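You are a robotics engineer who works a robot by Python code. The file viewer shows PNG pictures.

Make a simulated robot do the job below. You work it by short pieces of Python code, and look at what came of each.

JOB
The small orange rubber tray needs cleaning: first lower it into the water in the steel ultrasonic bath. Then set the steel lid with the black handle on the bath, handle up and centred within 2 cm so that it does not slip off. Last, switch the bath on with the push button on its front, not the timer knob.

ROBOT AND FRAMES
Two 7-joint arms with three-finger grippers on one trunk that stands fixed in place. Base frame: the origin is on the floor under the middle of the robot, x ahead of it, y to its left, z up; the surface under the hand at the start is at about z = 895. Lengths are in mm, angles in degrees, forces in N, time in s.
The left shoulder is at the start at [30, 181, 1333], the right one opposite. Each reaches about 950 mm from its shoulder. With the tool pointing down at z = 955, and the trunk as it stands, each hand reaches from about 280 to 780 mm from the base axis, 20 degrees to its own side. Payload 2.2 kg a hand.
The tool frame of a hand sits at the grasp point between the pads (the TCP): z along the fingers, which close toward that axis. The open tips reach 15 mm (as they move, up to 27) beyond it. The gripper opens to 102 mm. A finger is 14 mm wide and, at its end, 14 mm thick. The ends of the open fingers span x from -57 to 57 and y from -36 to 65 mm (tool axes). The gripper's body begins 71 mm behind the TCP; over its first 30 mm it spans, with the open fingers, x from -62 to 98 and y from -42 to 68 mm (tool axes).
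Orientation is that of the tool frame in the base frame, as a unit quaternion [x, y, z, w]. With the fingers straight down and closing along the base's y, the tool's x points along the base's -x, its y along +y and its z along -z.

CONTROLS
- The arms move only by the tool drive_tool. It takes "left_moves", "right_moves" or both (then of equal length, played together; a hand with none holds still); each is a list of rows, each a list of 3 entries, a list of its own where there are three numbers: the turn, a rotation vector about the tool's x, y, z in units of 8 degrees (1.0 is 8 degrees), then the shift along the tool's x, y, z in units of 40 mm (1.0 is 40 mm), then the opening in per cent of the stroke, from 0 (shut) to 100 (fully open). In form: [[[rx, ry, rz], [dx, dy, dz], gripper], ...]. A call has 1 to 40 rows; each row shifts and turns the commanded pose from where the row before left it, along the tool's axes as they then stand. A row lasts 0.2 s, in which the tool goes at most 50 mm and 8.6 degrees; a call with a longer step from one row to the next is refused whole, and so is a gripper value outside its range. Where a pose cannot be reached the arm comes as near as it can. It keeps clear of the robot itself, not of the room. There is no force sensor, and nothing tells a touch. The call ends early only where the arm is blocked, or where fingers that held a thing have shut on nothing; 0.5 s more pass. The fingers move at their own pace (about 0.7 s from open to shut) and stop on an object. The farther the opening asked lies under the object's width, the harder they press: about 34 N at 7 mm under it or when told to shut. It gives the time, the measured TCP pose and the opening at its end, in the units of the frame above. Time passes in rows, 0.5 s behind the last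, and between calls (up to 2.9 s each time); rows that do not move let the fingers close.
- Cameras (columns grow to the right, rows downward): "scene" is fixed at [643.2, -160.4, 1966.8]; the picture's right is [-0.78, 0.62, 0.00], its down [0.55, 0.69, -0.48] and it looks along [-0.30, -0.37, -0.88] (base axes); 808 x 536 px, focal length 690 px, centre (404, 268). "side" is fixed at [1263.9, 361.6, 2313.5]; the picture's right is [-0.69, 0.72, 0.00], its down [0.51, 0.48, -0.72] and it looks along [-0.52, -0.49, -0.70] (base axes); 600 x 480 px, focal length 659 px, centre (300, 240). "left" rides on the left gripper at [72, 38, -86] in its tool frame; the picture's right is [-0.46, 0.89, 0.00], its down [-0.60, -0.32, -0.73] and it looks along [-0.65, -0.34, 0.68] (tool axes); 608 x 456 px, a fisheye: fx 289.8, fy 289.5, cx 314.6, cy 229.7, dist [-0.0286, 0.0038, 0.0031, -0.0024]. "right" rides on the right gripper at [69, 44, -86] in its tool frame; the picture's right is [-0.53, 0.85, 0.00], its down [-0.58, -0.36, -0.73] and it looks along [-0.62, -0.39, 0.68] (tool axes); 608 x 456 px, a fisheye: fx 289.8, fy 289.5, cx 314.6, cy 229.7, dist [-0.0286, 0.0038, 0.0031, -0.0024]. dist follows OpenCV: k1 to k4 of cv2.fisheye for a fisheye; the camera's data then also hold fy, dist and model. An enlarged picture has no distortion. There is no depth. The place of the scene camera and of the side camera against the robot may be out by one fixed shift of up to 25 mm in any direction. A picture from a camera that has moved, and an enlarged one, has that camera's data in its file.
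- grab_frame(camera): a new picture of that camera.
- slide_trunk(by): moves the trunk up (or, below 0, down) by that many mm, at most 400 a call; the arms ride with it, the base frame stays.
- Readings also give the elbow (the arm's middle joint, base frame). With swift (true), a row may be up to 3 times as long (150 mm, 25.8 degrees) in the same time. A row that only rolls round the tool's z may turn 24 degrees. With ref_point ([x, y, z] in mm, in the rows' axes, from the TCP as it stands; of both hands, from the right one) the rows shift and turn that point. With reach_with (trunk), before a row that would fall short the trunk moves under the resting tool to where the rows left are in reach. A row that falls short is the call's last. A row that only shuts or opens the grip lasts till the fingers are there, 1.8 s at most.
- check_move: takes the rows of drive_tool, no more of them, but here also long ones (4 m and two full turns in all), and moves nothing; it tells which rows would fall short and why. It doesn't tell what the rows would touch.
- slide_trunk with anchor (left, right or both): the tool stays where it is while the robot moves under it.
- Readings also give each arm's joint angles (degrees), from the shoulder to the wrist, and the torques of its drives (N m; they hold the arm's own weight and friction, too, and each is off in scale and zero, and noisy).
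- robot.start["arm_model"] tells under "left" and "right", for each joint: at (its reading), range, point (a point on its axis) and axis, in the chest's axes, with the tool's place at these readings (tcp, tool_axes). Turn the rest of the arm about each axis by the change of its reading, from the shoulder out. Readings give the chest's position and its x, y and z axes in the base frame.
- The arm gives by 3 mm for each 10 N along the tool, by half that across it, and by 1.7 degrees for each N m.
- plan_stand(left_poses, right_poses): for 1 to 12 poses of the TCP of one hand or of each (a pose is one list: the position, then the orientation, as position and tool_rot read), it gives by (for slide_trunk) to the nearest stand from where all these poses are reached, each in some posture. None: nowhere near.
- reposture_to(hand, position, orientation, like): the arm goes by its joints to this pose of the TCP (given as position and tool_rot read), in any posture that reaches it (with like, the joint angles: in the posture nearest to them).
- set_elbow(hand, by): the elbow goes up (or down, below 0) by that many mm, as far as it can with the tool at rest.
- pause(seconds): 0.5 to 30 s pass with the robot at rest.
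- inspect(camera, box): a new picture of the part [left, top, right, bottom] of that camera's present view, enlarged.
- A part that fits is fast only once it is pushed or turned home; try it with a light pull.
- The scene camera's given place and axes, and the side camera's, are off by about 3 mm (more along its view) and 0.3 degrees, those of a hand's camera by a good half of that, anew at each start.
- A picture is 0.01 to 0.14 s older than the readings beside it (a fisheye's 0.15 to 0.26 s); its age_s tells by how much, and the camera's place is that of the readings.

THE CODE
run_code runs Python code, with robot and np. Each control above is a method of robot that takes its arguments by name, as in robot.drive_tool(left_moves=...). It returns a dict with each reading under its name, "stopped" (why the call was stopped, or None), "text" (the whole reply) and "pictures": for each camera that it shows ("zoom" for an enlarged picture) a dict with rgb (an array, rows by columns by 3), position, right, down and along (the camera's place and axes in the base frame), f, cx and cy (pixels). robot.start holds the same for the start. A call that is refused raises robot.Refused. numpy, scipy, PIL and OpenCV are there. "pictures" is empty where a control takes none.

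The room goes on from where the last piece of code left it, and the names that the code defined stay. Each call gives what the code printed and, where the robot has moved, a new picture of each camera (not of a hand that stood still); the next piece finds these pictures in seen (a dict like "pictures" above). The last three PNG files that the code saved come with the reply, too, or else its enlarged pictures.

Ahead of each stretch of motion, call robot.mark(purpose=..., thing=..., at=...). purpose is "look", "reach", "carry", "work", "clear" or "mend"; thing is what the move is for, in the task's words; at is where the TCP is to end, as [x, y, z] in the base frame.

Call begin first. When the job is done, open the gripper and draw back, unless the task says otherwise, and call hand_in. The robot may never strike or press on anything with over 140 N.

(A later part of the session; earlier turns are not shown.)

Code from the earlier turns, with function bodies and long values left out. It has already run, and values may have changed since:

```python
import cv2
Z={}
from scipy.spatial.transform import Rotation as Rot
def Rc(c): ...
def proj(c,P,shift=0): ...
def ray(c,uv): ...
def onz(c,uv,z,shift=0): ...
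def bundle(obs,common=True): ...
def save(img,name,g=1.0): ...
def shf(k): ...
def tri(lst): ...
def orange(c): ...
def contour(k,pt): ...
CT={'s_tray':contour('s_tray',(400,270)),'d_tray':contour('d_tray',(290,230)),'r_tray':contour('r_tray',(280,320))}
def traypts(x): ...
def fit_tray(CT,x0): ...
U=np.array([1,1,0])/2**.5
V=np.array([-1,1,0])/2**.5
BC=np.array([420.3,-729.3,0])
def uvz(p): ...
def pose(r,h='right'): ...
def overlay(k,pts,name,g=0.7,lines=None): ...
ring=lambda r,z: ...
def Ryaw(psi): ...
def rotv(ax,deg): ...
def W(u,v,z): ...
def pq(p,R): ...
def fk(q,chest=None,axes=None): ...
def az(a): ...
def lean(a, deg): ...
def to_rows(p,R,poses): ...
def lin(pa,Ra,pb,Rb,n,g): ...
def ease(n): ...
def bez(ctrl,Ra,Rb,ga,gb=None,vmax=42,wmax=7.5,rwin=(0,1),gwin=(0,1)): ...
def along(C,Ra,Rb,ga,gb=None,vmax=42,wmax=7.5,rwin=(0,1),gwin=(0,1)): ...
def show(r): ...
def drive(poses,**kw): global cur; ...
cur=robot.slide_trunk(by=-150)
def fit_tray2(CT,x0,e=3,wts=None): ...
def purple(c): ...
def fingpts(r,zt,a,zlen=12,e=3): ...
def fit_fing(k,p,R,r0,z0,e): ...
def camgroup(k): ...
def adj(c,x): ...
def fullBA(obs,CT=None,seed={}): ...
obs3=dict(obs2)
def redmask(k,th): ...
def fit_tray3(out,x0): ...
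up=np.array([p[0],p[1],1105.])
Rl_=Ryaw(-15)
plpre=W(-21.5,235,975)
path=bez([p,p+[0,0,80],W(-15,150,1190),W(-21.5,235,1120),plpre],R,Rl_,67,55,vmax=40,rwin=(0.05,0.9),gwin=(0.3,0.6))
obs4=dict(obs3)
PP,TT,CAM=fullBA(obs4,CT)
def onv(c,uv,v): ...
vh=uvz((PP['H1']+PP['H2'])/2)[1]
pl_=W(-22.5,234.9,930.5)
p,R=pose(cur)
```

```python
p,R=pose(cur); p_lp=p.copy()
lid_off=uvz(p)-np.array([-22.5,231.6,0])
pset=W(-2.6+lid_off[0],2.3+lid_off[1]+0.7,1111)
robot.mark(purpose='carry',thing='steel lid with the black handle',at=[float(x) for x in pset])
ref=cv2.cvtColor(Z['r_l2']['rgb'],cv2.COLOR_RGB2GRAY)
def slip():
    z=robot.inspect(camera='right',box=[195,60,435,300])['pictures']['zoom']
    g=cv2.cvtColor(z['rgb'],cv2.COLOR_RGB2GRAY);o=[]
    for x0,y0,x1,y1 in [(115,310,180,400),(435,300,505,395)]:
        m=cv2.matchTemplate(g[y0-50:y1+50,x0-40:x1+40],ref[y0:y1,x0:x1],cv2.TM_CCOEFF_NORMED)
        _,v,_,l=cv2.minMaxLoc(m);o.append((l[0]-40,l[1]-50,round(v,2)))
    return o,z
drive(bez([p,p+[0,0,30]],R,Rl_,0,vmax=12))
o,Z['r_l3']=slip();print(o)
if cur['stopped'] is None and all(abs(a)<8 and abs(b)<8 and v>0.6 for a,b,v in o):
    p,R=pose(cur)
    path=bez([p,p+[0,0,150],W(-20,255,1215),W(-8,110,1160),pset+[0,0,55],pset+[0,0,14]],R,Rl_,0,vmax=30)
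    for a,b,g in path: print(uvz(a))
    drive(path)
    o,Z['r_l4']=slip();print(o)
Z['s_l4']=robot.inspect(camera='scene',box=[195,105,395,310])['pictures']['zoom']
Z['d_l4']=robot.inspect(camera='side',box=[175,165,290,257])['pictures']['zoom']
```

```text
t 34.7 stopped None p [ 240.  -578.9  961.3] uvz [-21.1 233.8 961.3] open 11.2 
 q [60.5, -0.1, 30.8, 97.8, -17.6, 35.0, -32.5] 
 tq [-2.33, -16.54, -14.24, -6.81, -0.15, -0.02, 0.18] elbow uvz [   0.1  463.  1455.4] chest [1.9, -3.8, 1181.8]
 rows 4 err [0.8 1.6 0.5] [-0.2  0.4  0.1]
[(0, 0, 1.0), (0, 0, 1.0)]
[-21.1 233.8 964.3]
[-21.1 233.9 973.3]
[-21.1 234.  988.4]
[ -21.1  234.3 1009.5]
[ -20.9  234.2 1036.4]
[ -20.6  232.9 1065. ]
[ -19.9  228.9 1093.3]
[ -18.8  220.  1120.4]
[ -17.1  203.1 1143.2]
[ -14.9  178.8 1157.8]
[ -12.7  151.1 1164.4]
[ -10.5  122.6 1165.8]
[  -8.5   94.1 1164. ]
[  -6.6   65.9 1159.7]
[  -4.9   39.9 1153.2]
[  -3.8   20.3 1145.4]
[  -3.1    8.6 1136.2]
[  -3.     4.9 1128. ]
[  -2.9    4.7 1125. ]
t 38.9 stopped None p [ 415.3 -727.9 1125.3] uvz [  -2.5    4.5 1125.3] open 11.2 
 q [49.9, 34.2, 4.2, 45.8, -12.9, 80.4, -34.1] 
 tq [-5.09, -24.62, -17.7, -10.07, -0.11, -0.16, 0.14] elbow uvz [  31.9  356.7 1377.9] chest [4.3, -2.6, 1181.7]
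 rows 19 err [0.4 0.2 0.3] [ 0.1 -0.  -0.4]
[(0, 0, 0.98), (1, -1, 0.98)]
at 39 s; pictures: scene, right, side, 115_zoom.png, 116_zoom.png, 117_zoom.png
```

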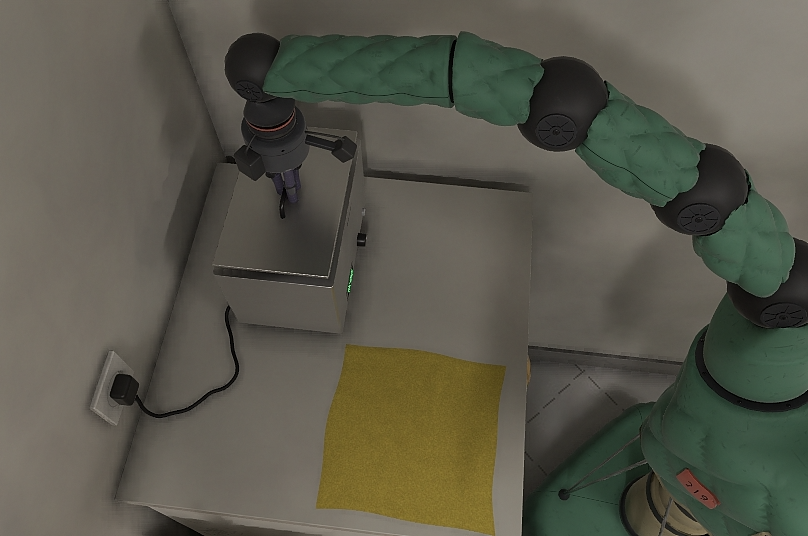

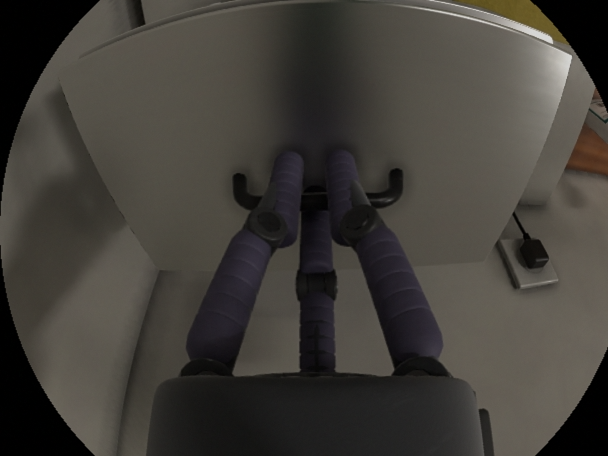

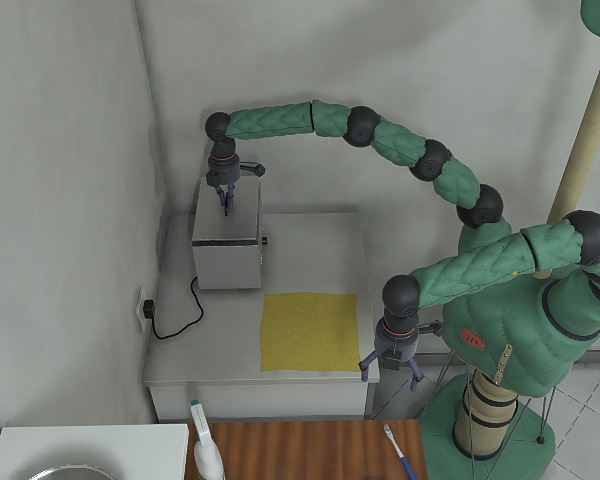

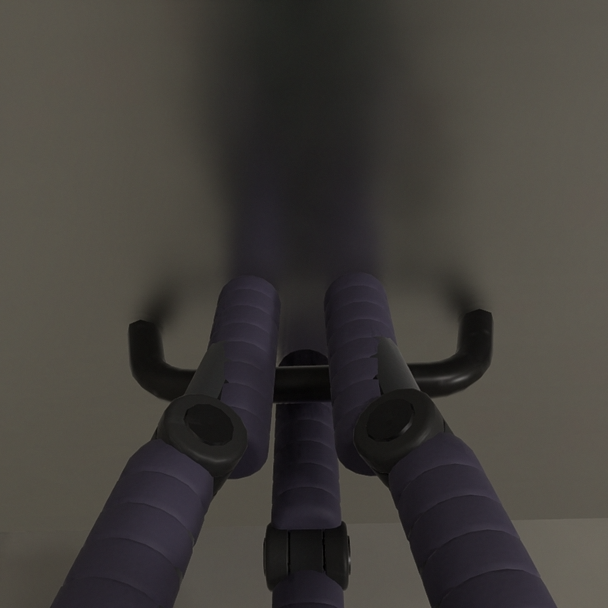

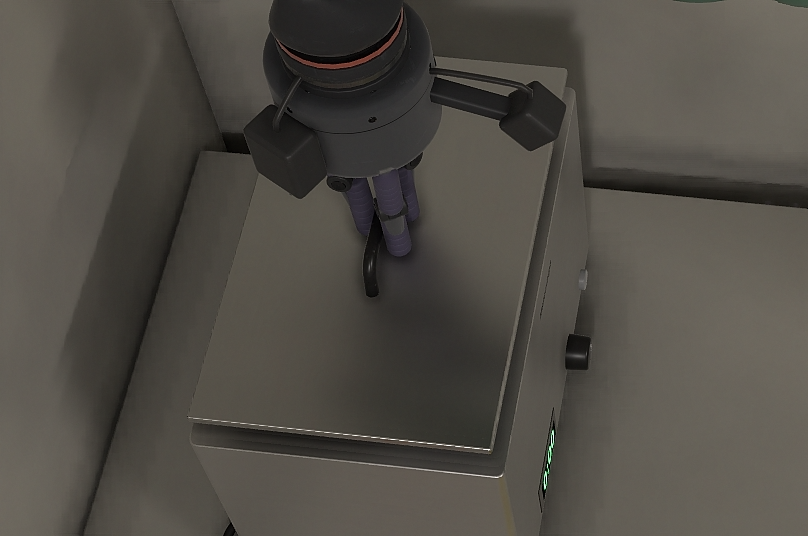

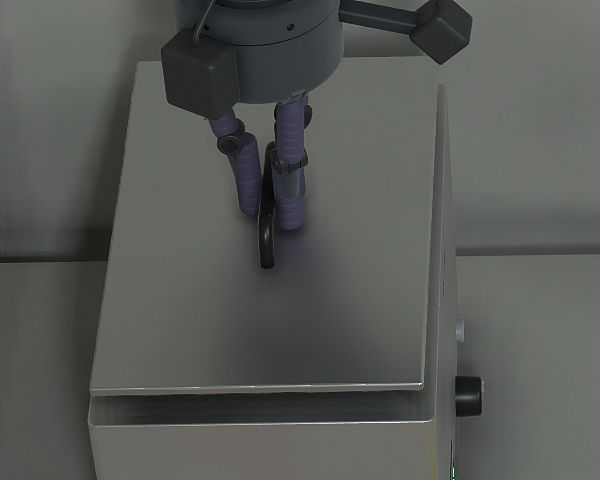

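```python
zl=900+1125.3-930.8
for k,l in {'s_l4':[(188,417),(493,450),(567,68)],'d_l4':[(89,389),(423,384),(438,57),(137,62)]}.items():
    print(k,[uvz(onz(CAM(k),uv,zl)) for uv in l])
lc=np.mean([uvz(onz(CAM('d_l4'),uv,zl)) for uv in [(89,389),(423,384),(438,57),(137,62)]],0)
bc=np.mean([uvz(onz(CAM('d_bath'),uv,1075)) for uv in [(98,74),(236,73),(228,243),(78,246)]],0)
lc2=np.mean([uvz(onz(CAM('s_l4'),uv,zl)) for uv in [(188,417),(567,68)]],0)
bc2=np.mean([uvz(onz(CAM('s_l1'),uv,1075)) for uv in [(323,84),(537,103),(470,445),(233,421)]],0)
print(lc-bc,lc2-bc2)
d=((lc-bc)+(lc2-bc2))/2
if np.hypot(d[0],d[1])<6:
    p,R=pose(cur)
    tgt=p-d[0]*U-d[1]*V; tgt[2]=1109.5
    drive(bez([p,tgt],R,Rl_,0,vmax=5))
    o,Z['r_l5']=slip();print(o)
Z['s_l5']=robot.inspect(camera='scene',box=[195,105,395,310])['pictures']['zoom']
Z['d_l5']=robot.inspect(camera='side',box=[175,165,290,257])['pictures']['zoom']
```

```text
s_l4 [array([ 124.7,  -82.7, 1094.5]), array([ 125.5,   84.4, 1094.5]), array([-136.2,   85.7, 1094.5])]
d_l4 [array([ 124.6,  -83.6, 1094.5]), array([ 125. ,   83.9, 1094.5]), array([-136. ,   86.2, 1094.5]), array([-135.6,  -81. , 1094.5])]
[-3.1 -1.  19.5] [-3.  -1.  19.5]
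t 40.2 stopped None p [ 418.1 -727.9 1110.5] uvz [  -0.6    2.5 1110.5] open 11.2 
 q [50.0, 34.0, 5.2, 46.9, -12.9, 78.3, -34.3] 
 tq [-5.37, -24.78, -17.34, -8.57, -0.26, -0.08, 0.12] elbow uvz [  30.7  350.7 1375.7] chest [4.2, -2.5, 1181.8]
 rows 5 err [ 1.3 -2.9  1. ] [ 0.1 -0.1  0.2]
[(0, 0, 0.98), (1, -1, 0.98)]
at 40 s; pictures: scene, right, side, 121_zoom.png, 122_zoom.png, 123_zoom.png
```

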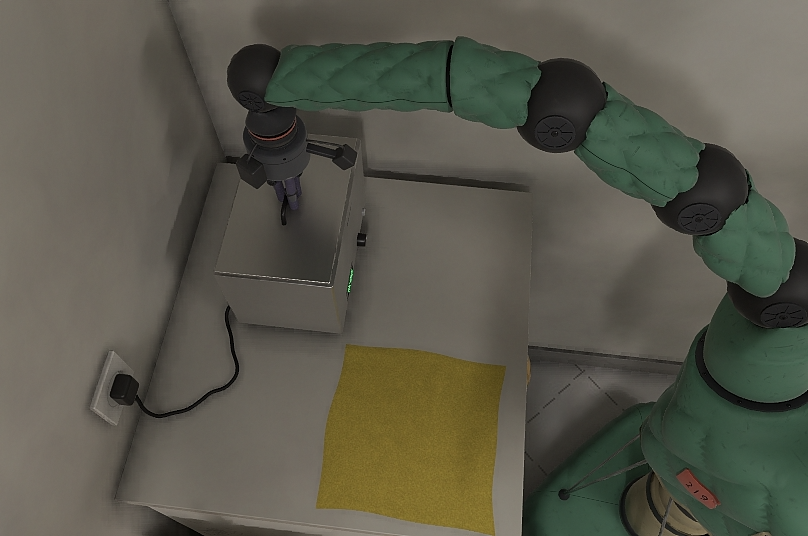

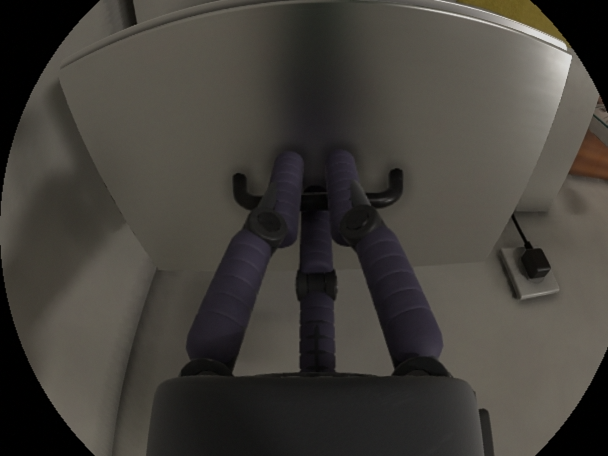

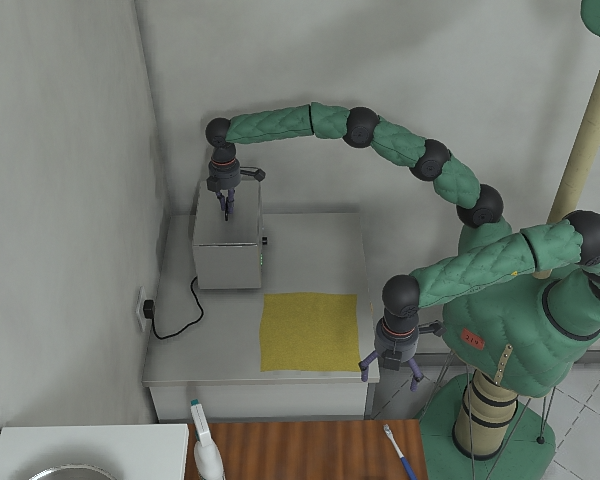

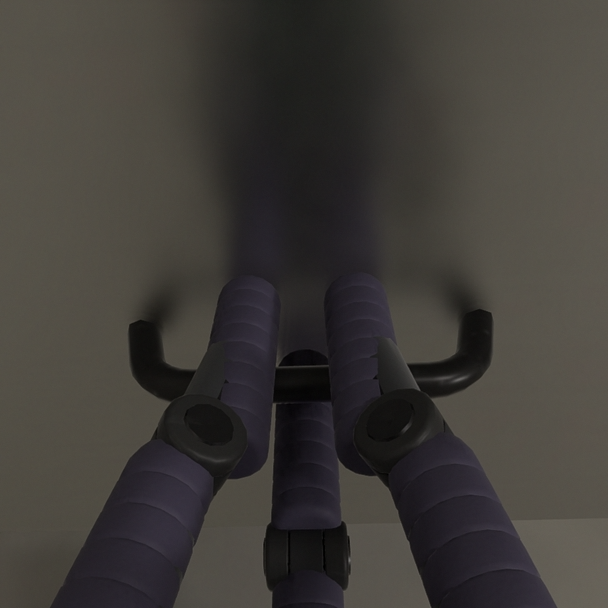

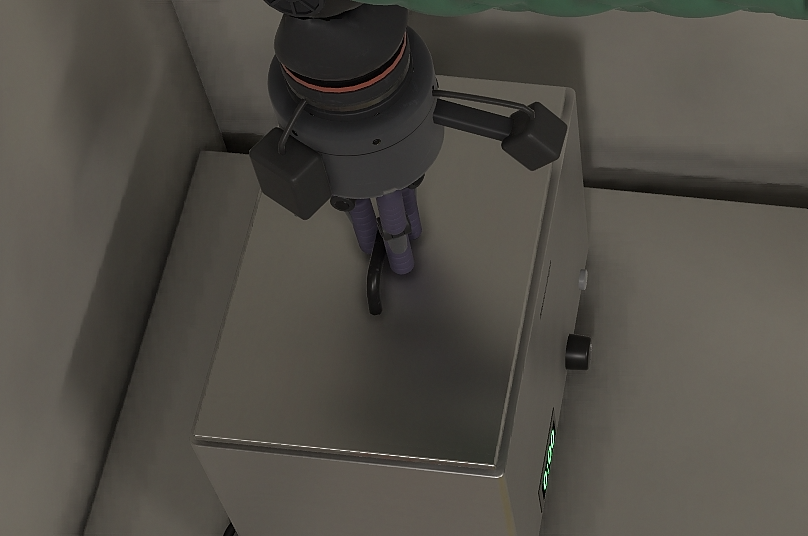

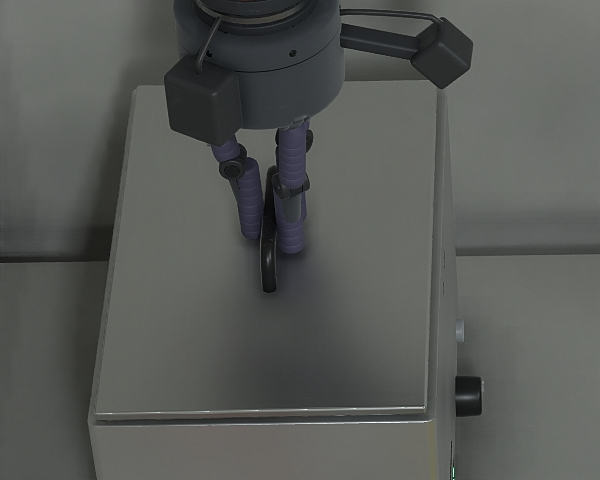

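```python
obs4['btn']=[('s_lid',167,90),('d_lid',53,111),('r_in',228,33),('r_btn',200,274),('s_l5',586,279),('d_l5',463,329)]
PP,TT,CAM=fullBA(obs4,CT)
btn=PP['btn']
print('btn by r_btn',uvz(onv(CAM('r_btn'),(200,274),uvz(btn)[1])),'edges',[uvz(onv(CAM('r_btn'),uv,uvz(btn)[1])) for uv in [(167,278),(233,270),(203,244)]])
print('wall foot',uvz(onz(CAM('s_l5'),(700,180),895)))
def ik_path(q,poses,chest):
    q=np.array(q,float);out=[]
    for p2,R2,g in poses:
        for it in range(8):
            p,R,pts=fk(q,chest);e=np.r_[(p2-p)/1000,Rot.from_matrix(R2@R.T).as_rotvec()]
            J=np.zeros((6,7))
            for i in range(7):
                d=q.copy();d[i]+=0.01;pp,RR,_=fk(d,chest);J[:,i]=np.r_[(pp-p)/1000,Rot.from_matrix(RR@R.T).as_rotvec()]/np.radians(0.01)
            q+=np.degrees(J.T@np.linalg.solve(J@J.T+1e-5*np.eye(6),e))
        out.append((q.copy(),uvz(pts[3])))
    return out
p,R=pose(cur)
tipt=8*az(210)+[0,0,17]
for la in [120,135,150]:
    Rp=lean(la,40)@Ryaw(-15+la-135)
    ptouch=btn+7*V-Rp@tipt; ppre=ptouch+22*V
    ps=p+[0,0,35]
    path=bez([ps,ps+[0,0,25],W(-30,230,1200),W(-90,190,1050),ppre+25*V+[0,0,30],ppre],R,Rp,40,0,vmax=40,rwin=(0.15,0.9),gwin=(0.3,0.6))
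    o=ik_path(cur['right_joint angles'],path,cur['chest position'])
    print(la,robot.check_move(right_moves=to_rows(p,R,[(ps,R,40)]+path+[(ptouch-6*V,Rp,0)]))['text'])
    for (a,b,g),(q,e) in list(zip(path,o))[1::2]: print(uvz(a),q,e)
```

```text
shift [  2.4  -6.2 -13.2] rms 0.4
[[-0.1  -0.07  2.55  0.18 -0.04  0.11]
 [-0.02  0.08 -1.24  0.04 -0.08 -0.05]
 [-0.67  0.52 -2.55 -0.05  0.05  0.04]
 [ 0.11 -0.   -1.81  0.02  0.07 -0.07]]
A [ 384.  -886.  1075.3] [-136.5  -85.1 1075.3] [2.2 3.9 4.3]
B [ 261.2 -764.9 1073.3] [-137.6   87.4 1073.3] [1.4 1.9 2.2]
C [ 449.6 -574.  1074.1] [ 130.6   89.1 1074.1] [0.7 0.8 1.2]
D [ 573.7 -695.6 1076.8] [ 132.3  -84.6 1076.8] [0.8 1.3 1.7]
a [ 383.4 -847.3 1075. ] [-109.6  -57.4 1075. ] [1.1 2.  2.2]
b [ 299.4 -762.  1075.1] [-108.6   62.4 1075.1] [1.  1.3 1.5]
c [ 449.8 -612.2 1074.4] [ 103.7   61.9 1074.4] [0.6 0.7 1. ]
d [ 534.6 -696.8 1074.5] [ 103.7  -57.8 1074.5] [0.7 1.1 1.4]
L1 [ 206.4 -732.8  899.2] [-153.7  148.8  899.2] [1.5 1.7 2.7]
L2 [  90.1 -613.5  900.7] [-151.6  315.4  900.7] [2.8 2.4 4.2]
L3 [ 274.4 -431.1  899.6] [107.7 314.  899.6] [0.8 0.8 1.3]
L4 [ 391.3 -548.3  899.9] [107.5 148.5 899.9] [0.8 0.9 1.6]
btn [ 285.2 -731.5  921.9] [-97.1  94.  921.9] [0.8 1.  1.4]
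H1 [ 212.8 -609.5  901.2] [-62.  231.5 901.2] [0.9 1.2 2. ]
H2 [ 269.1 -553.8  901.4] [ 17.2 231.1 901.4] [0.8 0.8 1.4]
tray [ 684.1 -495.2  898.2  -53.8   70.4   46.5   14.2    8.8] [0.5 0.6 1.  0.2 0.3 0.4 0.5 0.6]
btn by r_btn [-97.3  94.  921.8] edges [array([-103.7,   94. ,  922.5]), array([-90.9,  94. , 921.1]), array([-98. ,  94. , 914.8])]
wall foot [-207.4  159.9  895. ]
120 every row is in reach
[  -3.7   22.  1157.1] [ 49.4  30.3   4.3  48.4 -12.9  81.7 -34.5] [  30.   367.8 1399. ]
[ -19.6   88.  1157.1] [ 52.   10.1  13.2  70.7 -13.2  65.5 -32.6] [  16.6  444.3 1465.4]
[ -45.9  149.6 1120.4] [ 57.9  -7.   22.4  91.4 -13.7  40.7 -31.1] [  13.4  516.9 1499.2]
[ -72.3  173.1 1052.3] [ 64.8 -11.6  31.1 101.4 -14.   14.6 -30.6] [   9.3  524.1 1490.5]
[-88.9 162.5 977.9] [ 68.7 -24.5  70.2  79.4 -28.8  -1.2 -14.1] [  15.3  523.9 1413.8]
[-92.6 143.1 934.5] [ 68.8 -24.3  86.8  61.3 -26.4  -2.1 -15.8] [  18.8  515.8 1359.1]
135 every row is in reach
[  -3.7   22.  1157.2] [ 49.4  30.3   4.3  48.4 -12.9  81.7 -34.5] [  30.   367.9 1399. ]
[ -19.7   88.2 1157.1] [ 52.3  10.1  13.1  70.6 -12.2  65.5 -35.1] [  15.7  444.5 1465.3]
[ -46.5  149.8 1120.2] [ 59.6  -6.6  21.9  91.1  -7.9  41.  -42.3] [  11.4  516.3 1498.9]
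[ -74.   173.4 1052.3] [ 68.3 -10.7  30.3 100.4  14.2  17.4 -68.7] [   4.7  522.4 1489.1]
[-92.3 163.  978. ] [  73.9  -24.3   72.    74.9   69.8   14.1 -126.8] [   8.   525.2 1406.5]
[-97.  143.7 934.5] [  74.3  -21.5   84.4   59.6   78.3   14.8 -135.1] [   5.3  512.4 1357.1]
150 every row is in reach
[  -3.7   22.1 1157.2] [ 49.4  30.3   4.3  48.4 -12.9  81.7 -34.5] [  30.   368.  1399.1]
[ -19.9   88.4 1157. ] [ 52.7  10.2  13.   70.5 -11.3  65.7 -37.6] [  14.8  444.3 1465. ]
[ -47.2  150.  1119.9] [ 61.1  -5.8  21.4  90.4  -2.6  42.3 -53. ] [   9.   514.  1497.6]
[ -75.7  173.1 1052.1] [ 71.3  -9.5  30.6  97.5  27.8  24.1 -92. ] [  -1.1  517.5 1484.4]
[-95.6 162.6 978. ] [  78.1  -11.    53.4   83.5   72.2   24.9 -143.8] [ -20.1  496.7 1421.6]
[-101.4  143.1  934.6] [  78.6   -5.6   59.7   73.7   80.2   26.1 -152.8] [ -32.2  475.5 1380. ]
at 40 s; pictures: scene, side
```

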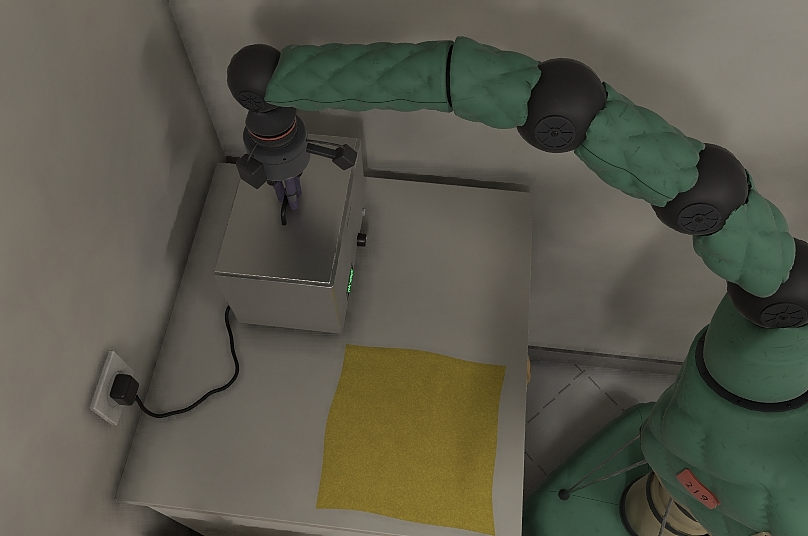

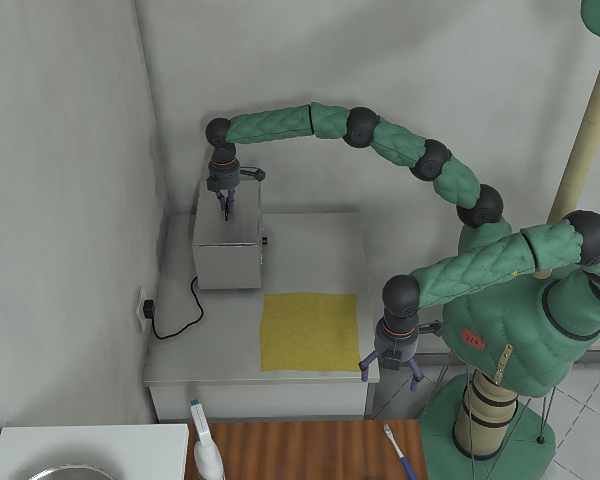

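```python
p,R=pose(cur)
pd=p+[0,0,-1.5]
drive([(pd,R,0)])
p,R=pose(cur)
ps=p+[0,0,38]
robot.mark(purpose='clear',thing='steel lid with the black handle',at=[float(x) for x in ps])
drive([(p,R,42)]+bez([p,ps],R,R,42,vmax=20))
Rp=lean(135,39)@Ryaw(-15)
ptouch=btn+7*V-Rp@tipt; ppre=ptouch+18*V
robot.mark(purpose='reach',thing='push button on the front of the bath',at=[float(x) for x in ppre])
p,R=pose(cur)
drive(bez([p,p+[0,0,20]+20*V,W(-30,230,1200),W(-90,190,1050),ppre+28*V+[0,0,25],ppre],R,Rp,42,0,vmax=34,rwin=(0.15,0.9),gwin=(0.25,0.55)))
Z['r_p1']=robot.inspect(camera='right',box=[215,90,415,290])['pictures']['zoom']
Z['s_p1']=robot.inspect(camera='scene',box=[330,175,440,260])['pictures']['zoom']
Z['d_p1']=robot.inspect(camera='side',box=[245,190,335,262])['pictures']['zoom']
for k in ['r_p1','s_p1','d_p1']: save(Z[k]['rgb'],k+'.png',0.65)
```

```text
t 40.8 stopped None p [ 417.9 -727.8 1110.1] uvz [  -0.6    2.8 1110.1] open 11.2 
 q [50.0, 34.0, 5.3, 47.0, -12.9, 78.2, -34.3] 
 tq [-3.43, -23.27, -15.1, -8.29, -0.09, 0.18, 0.12] elbow uvz [  30.7  350.7 1375.7] chest [4.3, -2.2, 1181.8]
 rows 1 err [-0.2  0.1  1.1] [0. 0. 0.]
t 42.8 stopped None p [ 416.4 -728.  1145.1] uvz [  -1.8    3.7 1145.1] open 41.3 
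 q [49.3, 34.7, 2.7, 44.0, -12.9, 83.3, -34.6] 
 tq [-5.25, -23.16, -16.82, -9.08, -0.15, 0.0, 0.02] elbow uvz [  33.1  355.1 1378.7] chest [4.2, -2.3, 1181.7]
 rows 4 err [-1.5 -0.2 -3. ] [0.1 0.1 0. ]
t 46.4 stopped None p [ 254.4 -703.5  929.9] uvz [-99.1 135.6 929.9] open 0.1 
 q [74.0, -19.4, 82.2, 59.6, 74.6, 14.6, -131.5] 
 tq [-0.81, -14.33, -15.71, -8.03, 0.14, 0.22, 0.05] elbow uvz [   0.8  505.8 1356.8] chest [2.9, -3.0, 1181.5]
 rows 15 err [-1.1 -1.7 -0.1] [0.1 0.  0.2]
at 46 s; pictures: scene, right, side, r_p1.png, s_p1.png, d_p1.png
```

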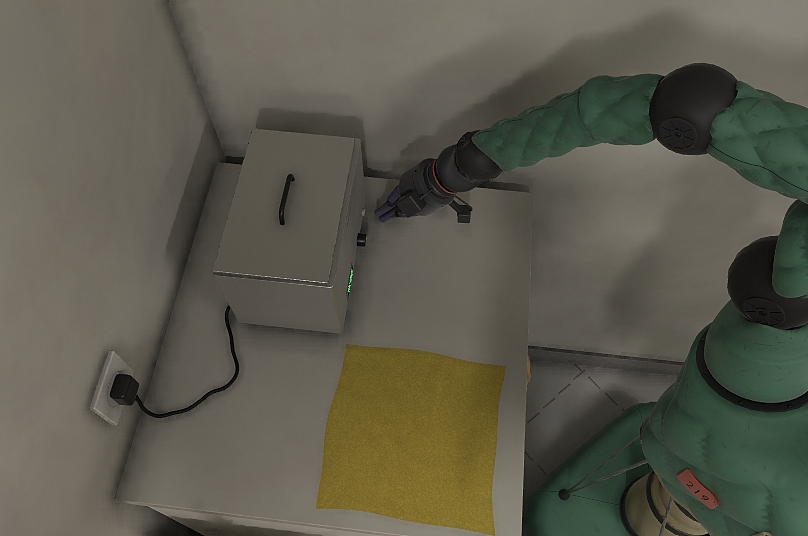

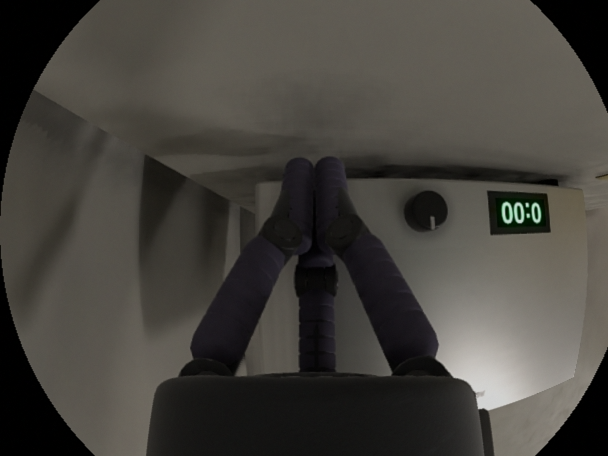

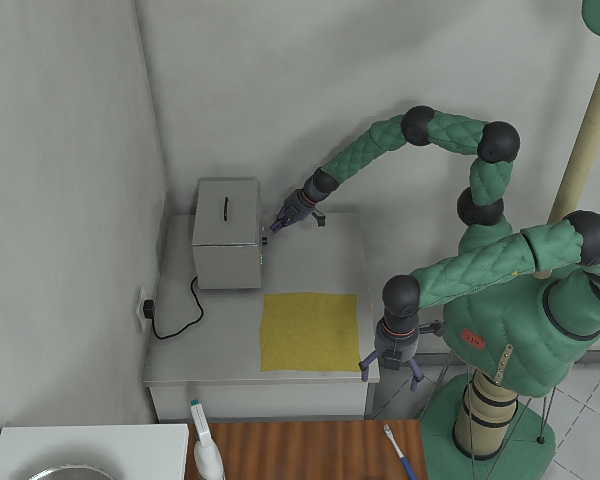

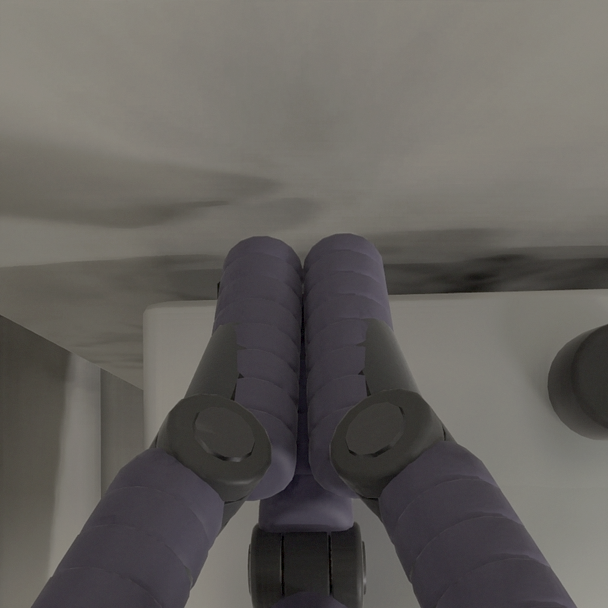

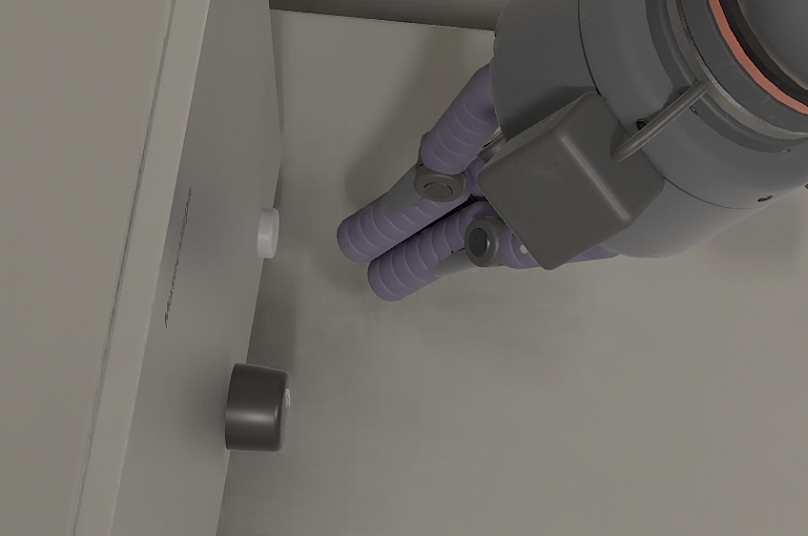

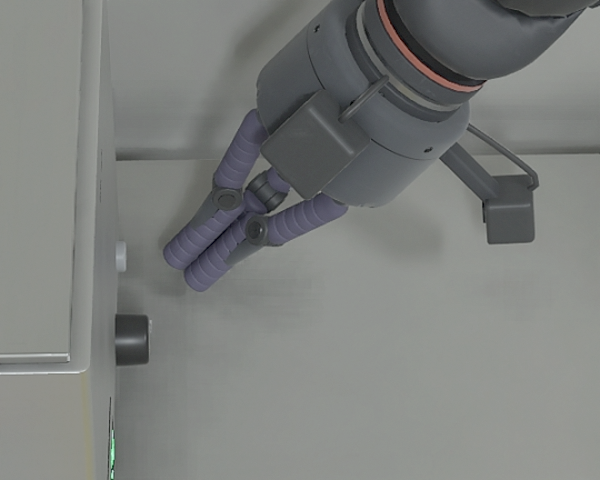

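```python
def tri2(lst):
    A=np.zeros((3,3));b=np.zeros(3)
    for k,u,v in lst:
        c=CAM(k);d=ray(c,(u,v));M=np.eye(3)-np.outer(d,d);A+=M;b+=M@c['position']
    return np.linalg.solve(A,b)
p,R=pose(cur)
b2=tri2([('s_p1',275,234),('d_p1',125,256)]); t2=tri2([('s_p1',360,239),('d_p1',178,255)])
print(uvz(b2),uvz(t2),'model tip',uvz(p+R@tipt))
for k,a,b in [('s_p1',(275,234),(360,239)),('d_p1',(125,256),(178,255))]: print(uvz(onz(CAM(k),b,922))-uvz(onz(CAM(k),a,922)))
Z['r9']=seen['right']
print('knob',uvz(onv(CAM('r9'),(429,210),107)),'panel end',uvz(onv(CAM('r_p1'),(143,360),87)),'panel bottom',uvz(onv(CAM('r_p1'),(450,293),88)),uvz(onv(CAM('r_btn'),(300,219),88)))
Z['r_off']=robot.inspect(camera='right',box=[395,150,585,280])['pictures']['zoom']
Z['s_off']=robot.inspect(camera='scene',box=[195,105,395,345])['pictures']['zoom']
```

```text
[-96.7  94.2 921.6] [-99.  118.2 919.6] model tip [-99.  118.6 921.7]
[-1.1 23.9  0. ]
[-0.1 24.2  0. ]
knob [-36.5 107.  927.2] panel end [-135.8   87.   917.9] panel bottom [-66.4  88.  904.9] [-80.9  88.  905.2]
at 46 s; pictures: 139_zoom.png, 140_zoom.png
```

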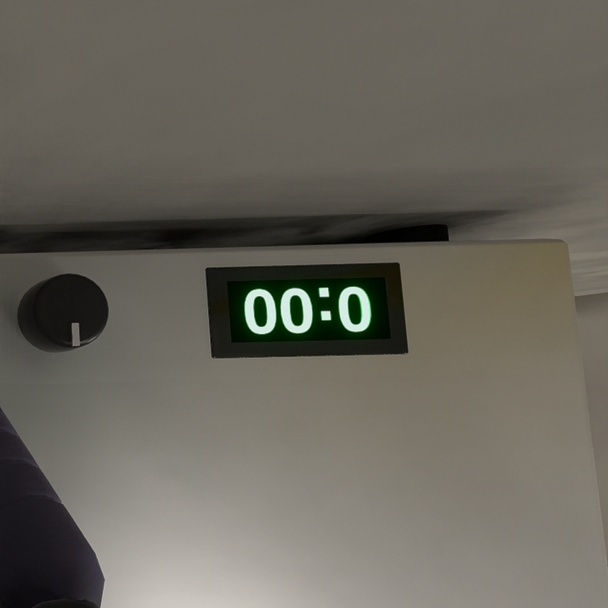

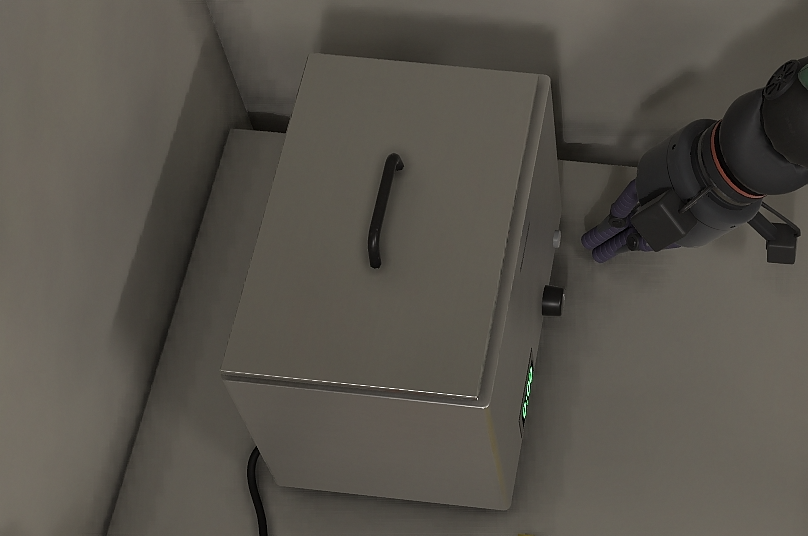

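```python
p,R=pose(cur); p_pre=p.copy()
pp=p-21.5*V+1.5*U
robot.mark(purpose='work',thing='push button on the front of the bath',at=[float(x) for x in pp])
drive(bez([p,p-8*V+1.5*U,pp],R,R,0,vmax=5))
Z['r_p2']=robot.inspect(camera='right',box=[395,150,600,280])['pictures']['zoom']
Z['s_p2']=robot.inspect(camera='scene',box=[330,175,440,260])['pictures']['zoom']
Z['d_p2']=robot.inspect(camera='side',box=[245,190,335,262])['pictures']['zoom']
for k in ['r_p2','s_p2','d_p2']: save(Z[k]['rgb'],k+'.png',0.65)
```

```text
t 47.9 stopped None p [ 268.2 -714.6  930.3] uvz [-97.2 117.9 930.3] open 0.1 
 q [72.5, -14.4, 77.7, 59.0, 72.5, 13.4, -128.6] 
 tq [-4.01, -16.26, -18.08, -9.22, 0.19, 0.12, 0.16] elbow uvz [  -4.   490.2 1356.7] chest [2.3, -0.6, 1182.3]
 rows 6 err [-2.5  3.   0.4] [0.1 0.1 0. ]
at 48 s; pictures: scene, right, side, r_p2.png, s_p2.png, d_p2.png
```

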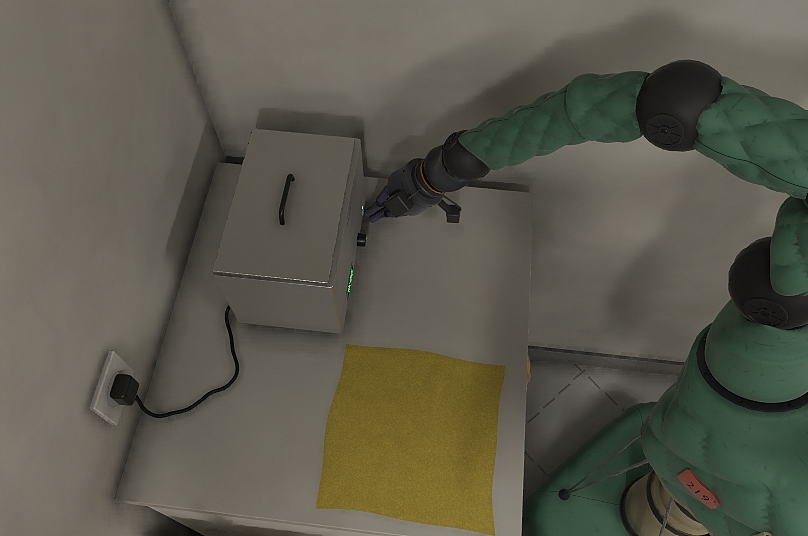

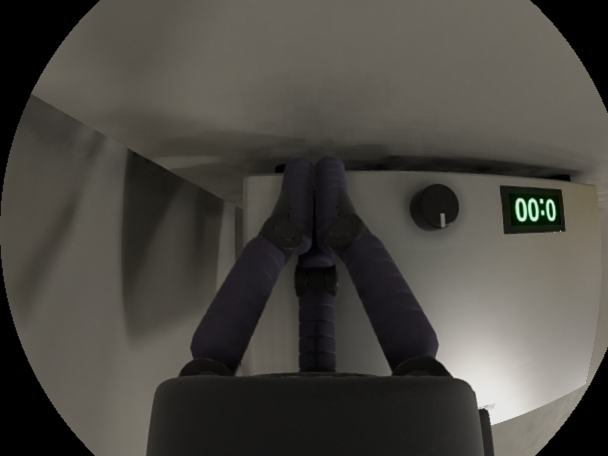

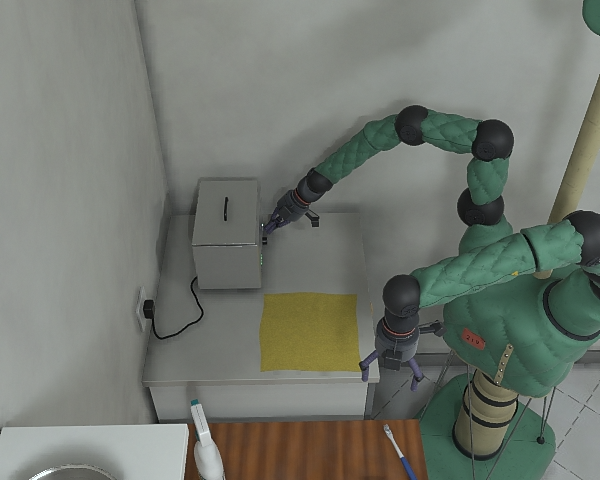

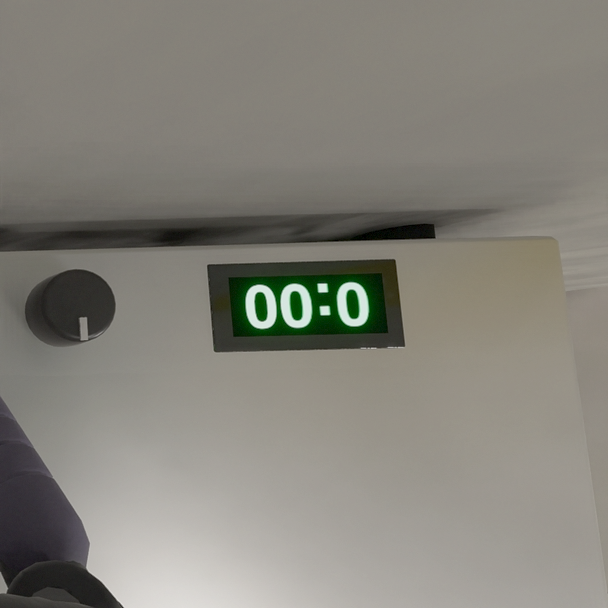

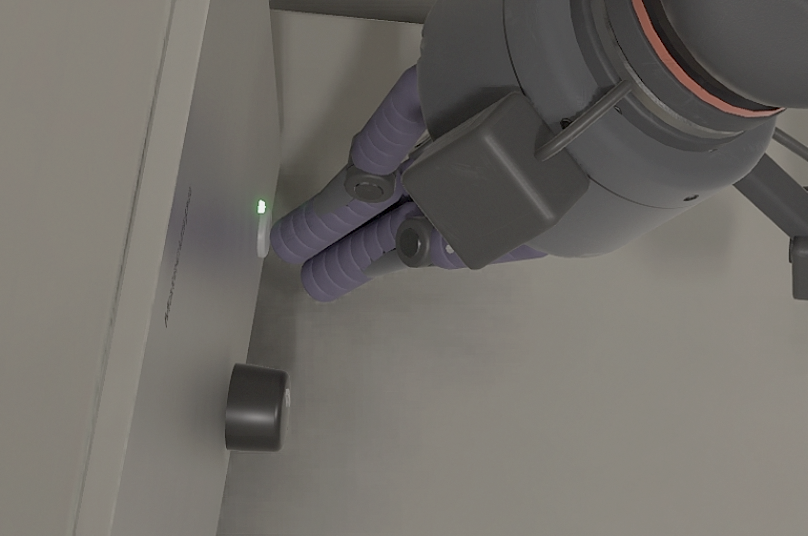

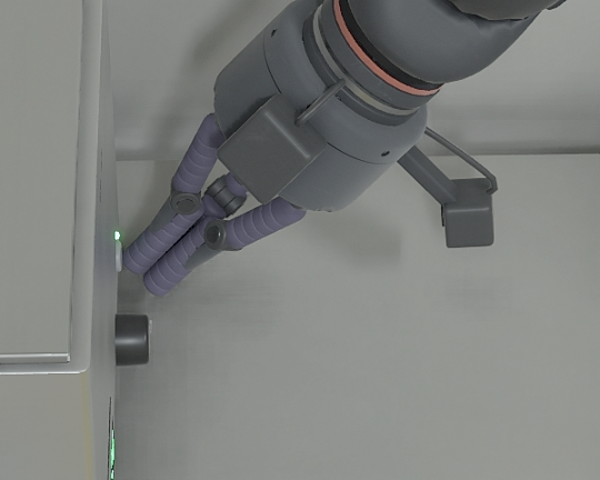

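```python
p,R=pose(cur)
pe=W(-70,215,1070); Re=lean(135,22)@Ryaw(-15)
robot.mark(purpose='clear',thing='push button on the front of the bath',at=[float(x) for x in pe])
drive(bez([p,p+70*V,pe+[0,0,-80],pe],R,Re,0,100,vmax=30,rwin=(0.3,1),gwin=(0.5,0.9)))
Z['s_e']=robot.inspect(camera='scene',box=[195,105,395,345])['pictures']['zoom']
Z['d_e']=robot.inspect(camera='side',box=[175,165,290,257])['pictures']['zoom']
Z['r_e']=robot.inspect(camera='right',box=[215,90,455,250])['pictures']['zoom']
```

```text
t 50.3 stopped None p [ 218.8 -626.9 1068.3] uvz [ -70.1  214.9 1068.3] open 99.7 
 q [68.6, -14.4, 25.1, 108.2, 5.6, 21.9, -60.6] 
 tq [-0.48, -13.64, -13.3, -7.69, 0.12, -0.46, 0.17] elbow uvz [  16.3  555.5 1511.1] chest [3.1, -1.9, 1182.0]
 rows 9 err [ 0.  -0.1 -1.7] [-0.4  0.  -0.4]
at 50 s; pictures: scene, right, side, 149_zoom.png, 150_zoom.png, 151_zoom.png
```

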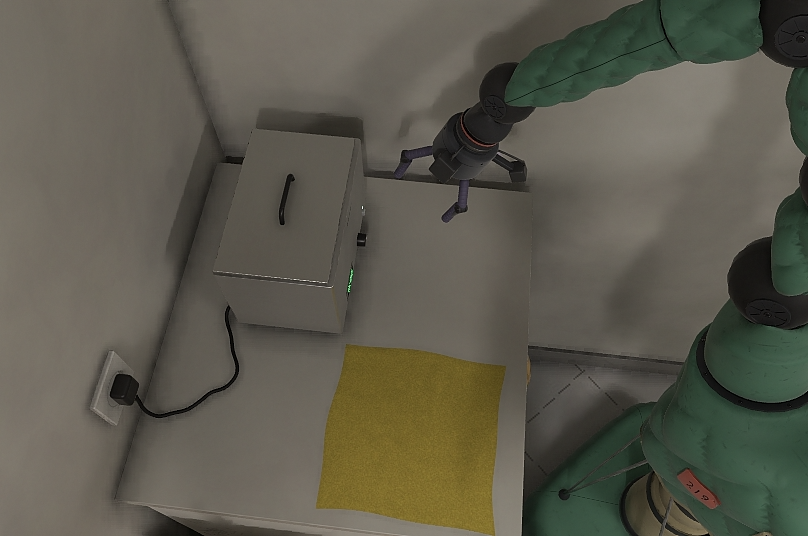

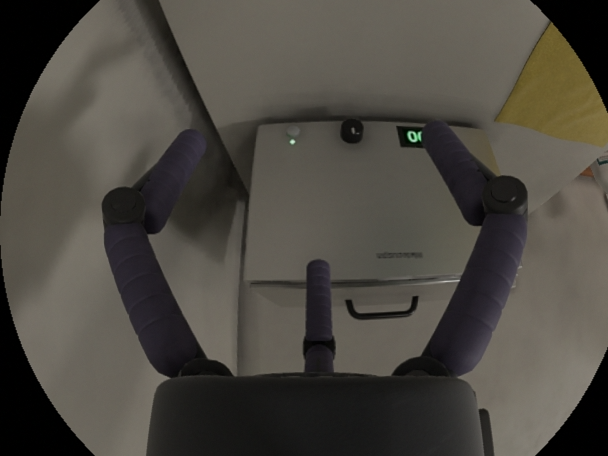

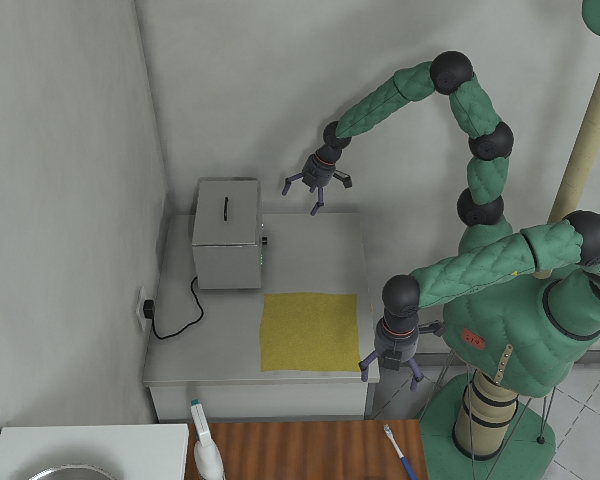

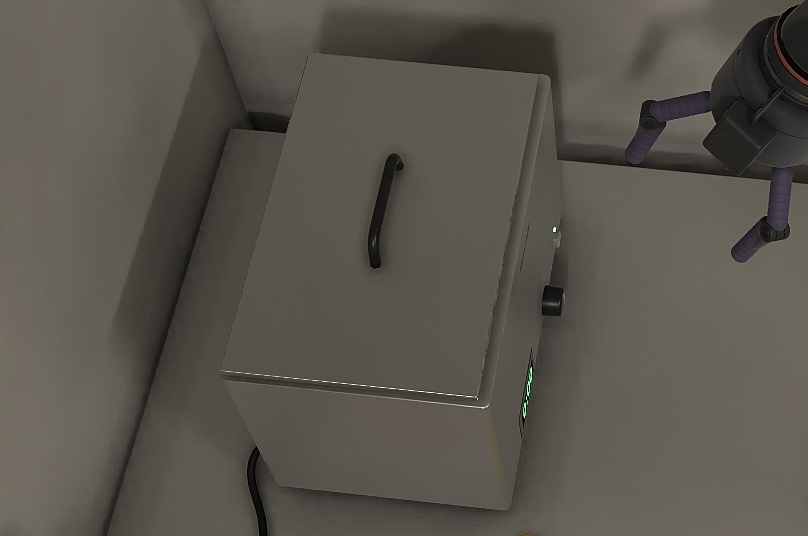

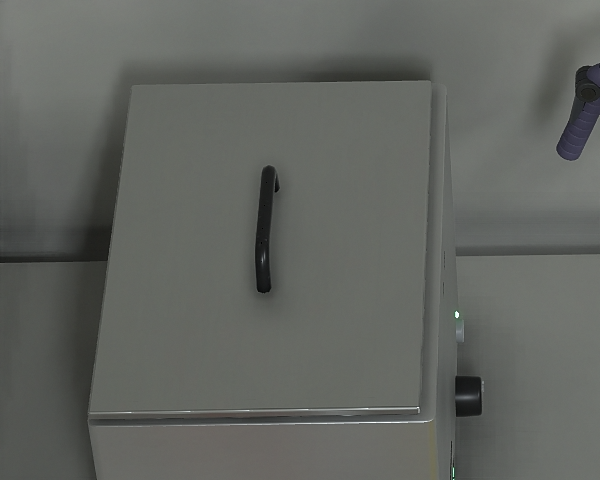

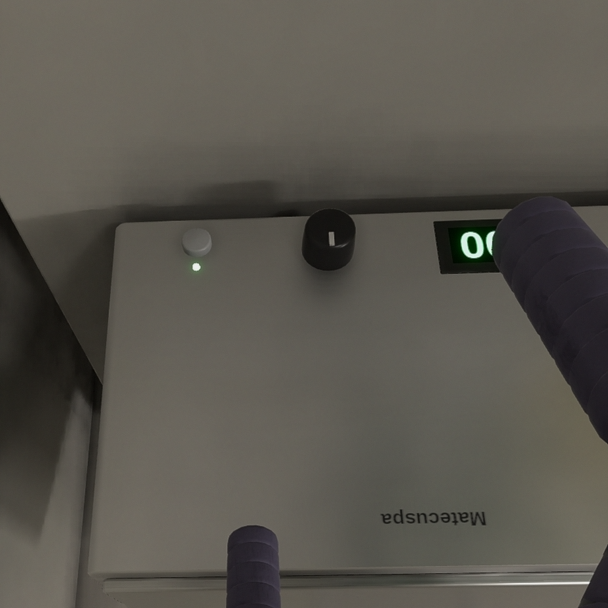

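```python
L=[uvz(tri2([('s_e',*a),('d_e',*b)])) for a,b in [((221,371),(89,412)),((477,397),(419,407)),((538,73),(431,81)),((309,53),(132,85))]]
print(np.array(L)); print('lid centre',np.mean(L,0),'bath',uvz(sum(PP[k] for k in 'abcd')/4))
print('bath corner now',uvz(tri2([('s_e',487,407),('d_e',433,420)])),'before',uvz(tri2([('s_bath',481,401),('d_bath',261,267)])))
a=cv2.cvtColor(Z['s_bath']['rgb'],cv2.COLOR_RGB2GRAY);z=robot.inspect(camera='scene',box=[200,115,400,345])['pictures']['zoom'];b=cv2.cvtColor(z['rgb'],cv2.COLOR_RGB2GRAY)
print('knob shift px',np.array(cv2.minMaxLoc(cv2.matchTemplate(b[250:330,510:585],a[270:310,530:565],cv2.TM_CCOEFF_NORMED))[3])-20)
```

```text
[[ 128.5  -84.3 1081.7]
 [ 127.9   81.5 1081. ]
 [-135.8   81.3 1077.6]
 [-133.   -85.  1080. ]]
lid centre [  -3.1   -1.6 1080.1] bath [  -2.7    2.3 1074.8]
bath corner now [ 131.4   88.1 1075.2] before [ 130.    88.9 1073.4]
knob shift px [0 0]
at 50 s; pictures: 153_zoom.png
```

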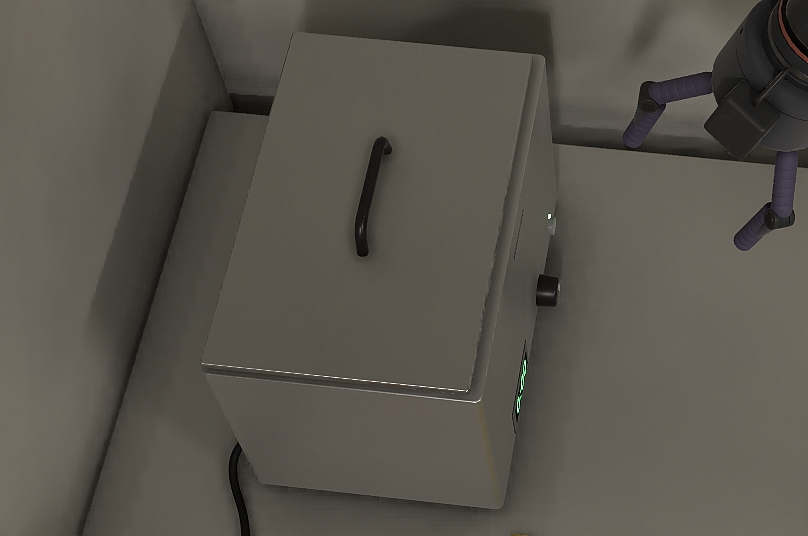

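Request:
hand_in()

```text
Handed in.
```

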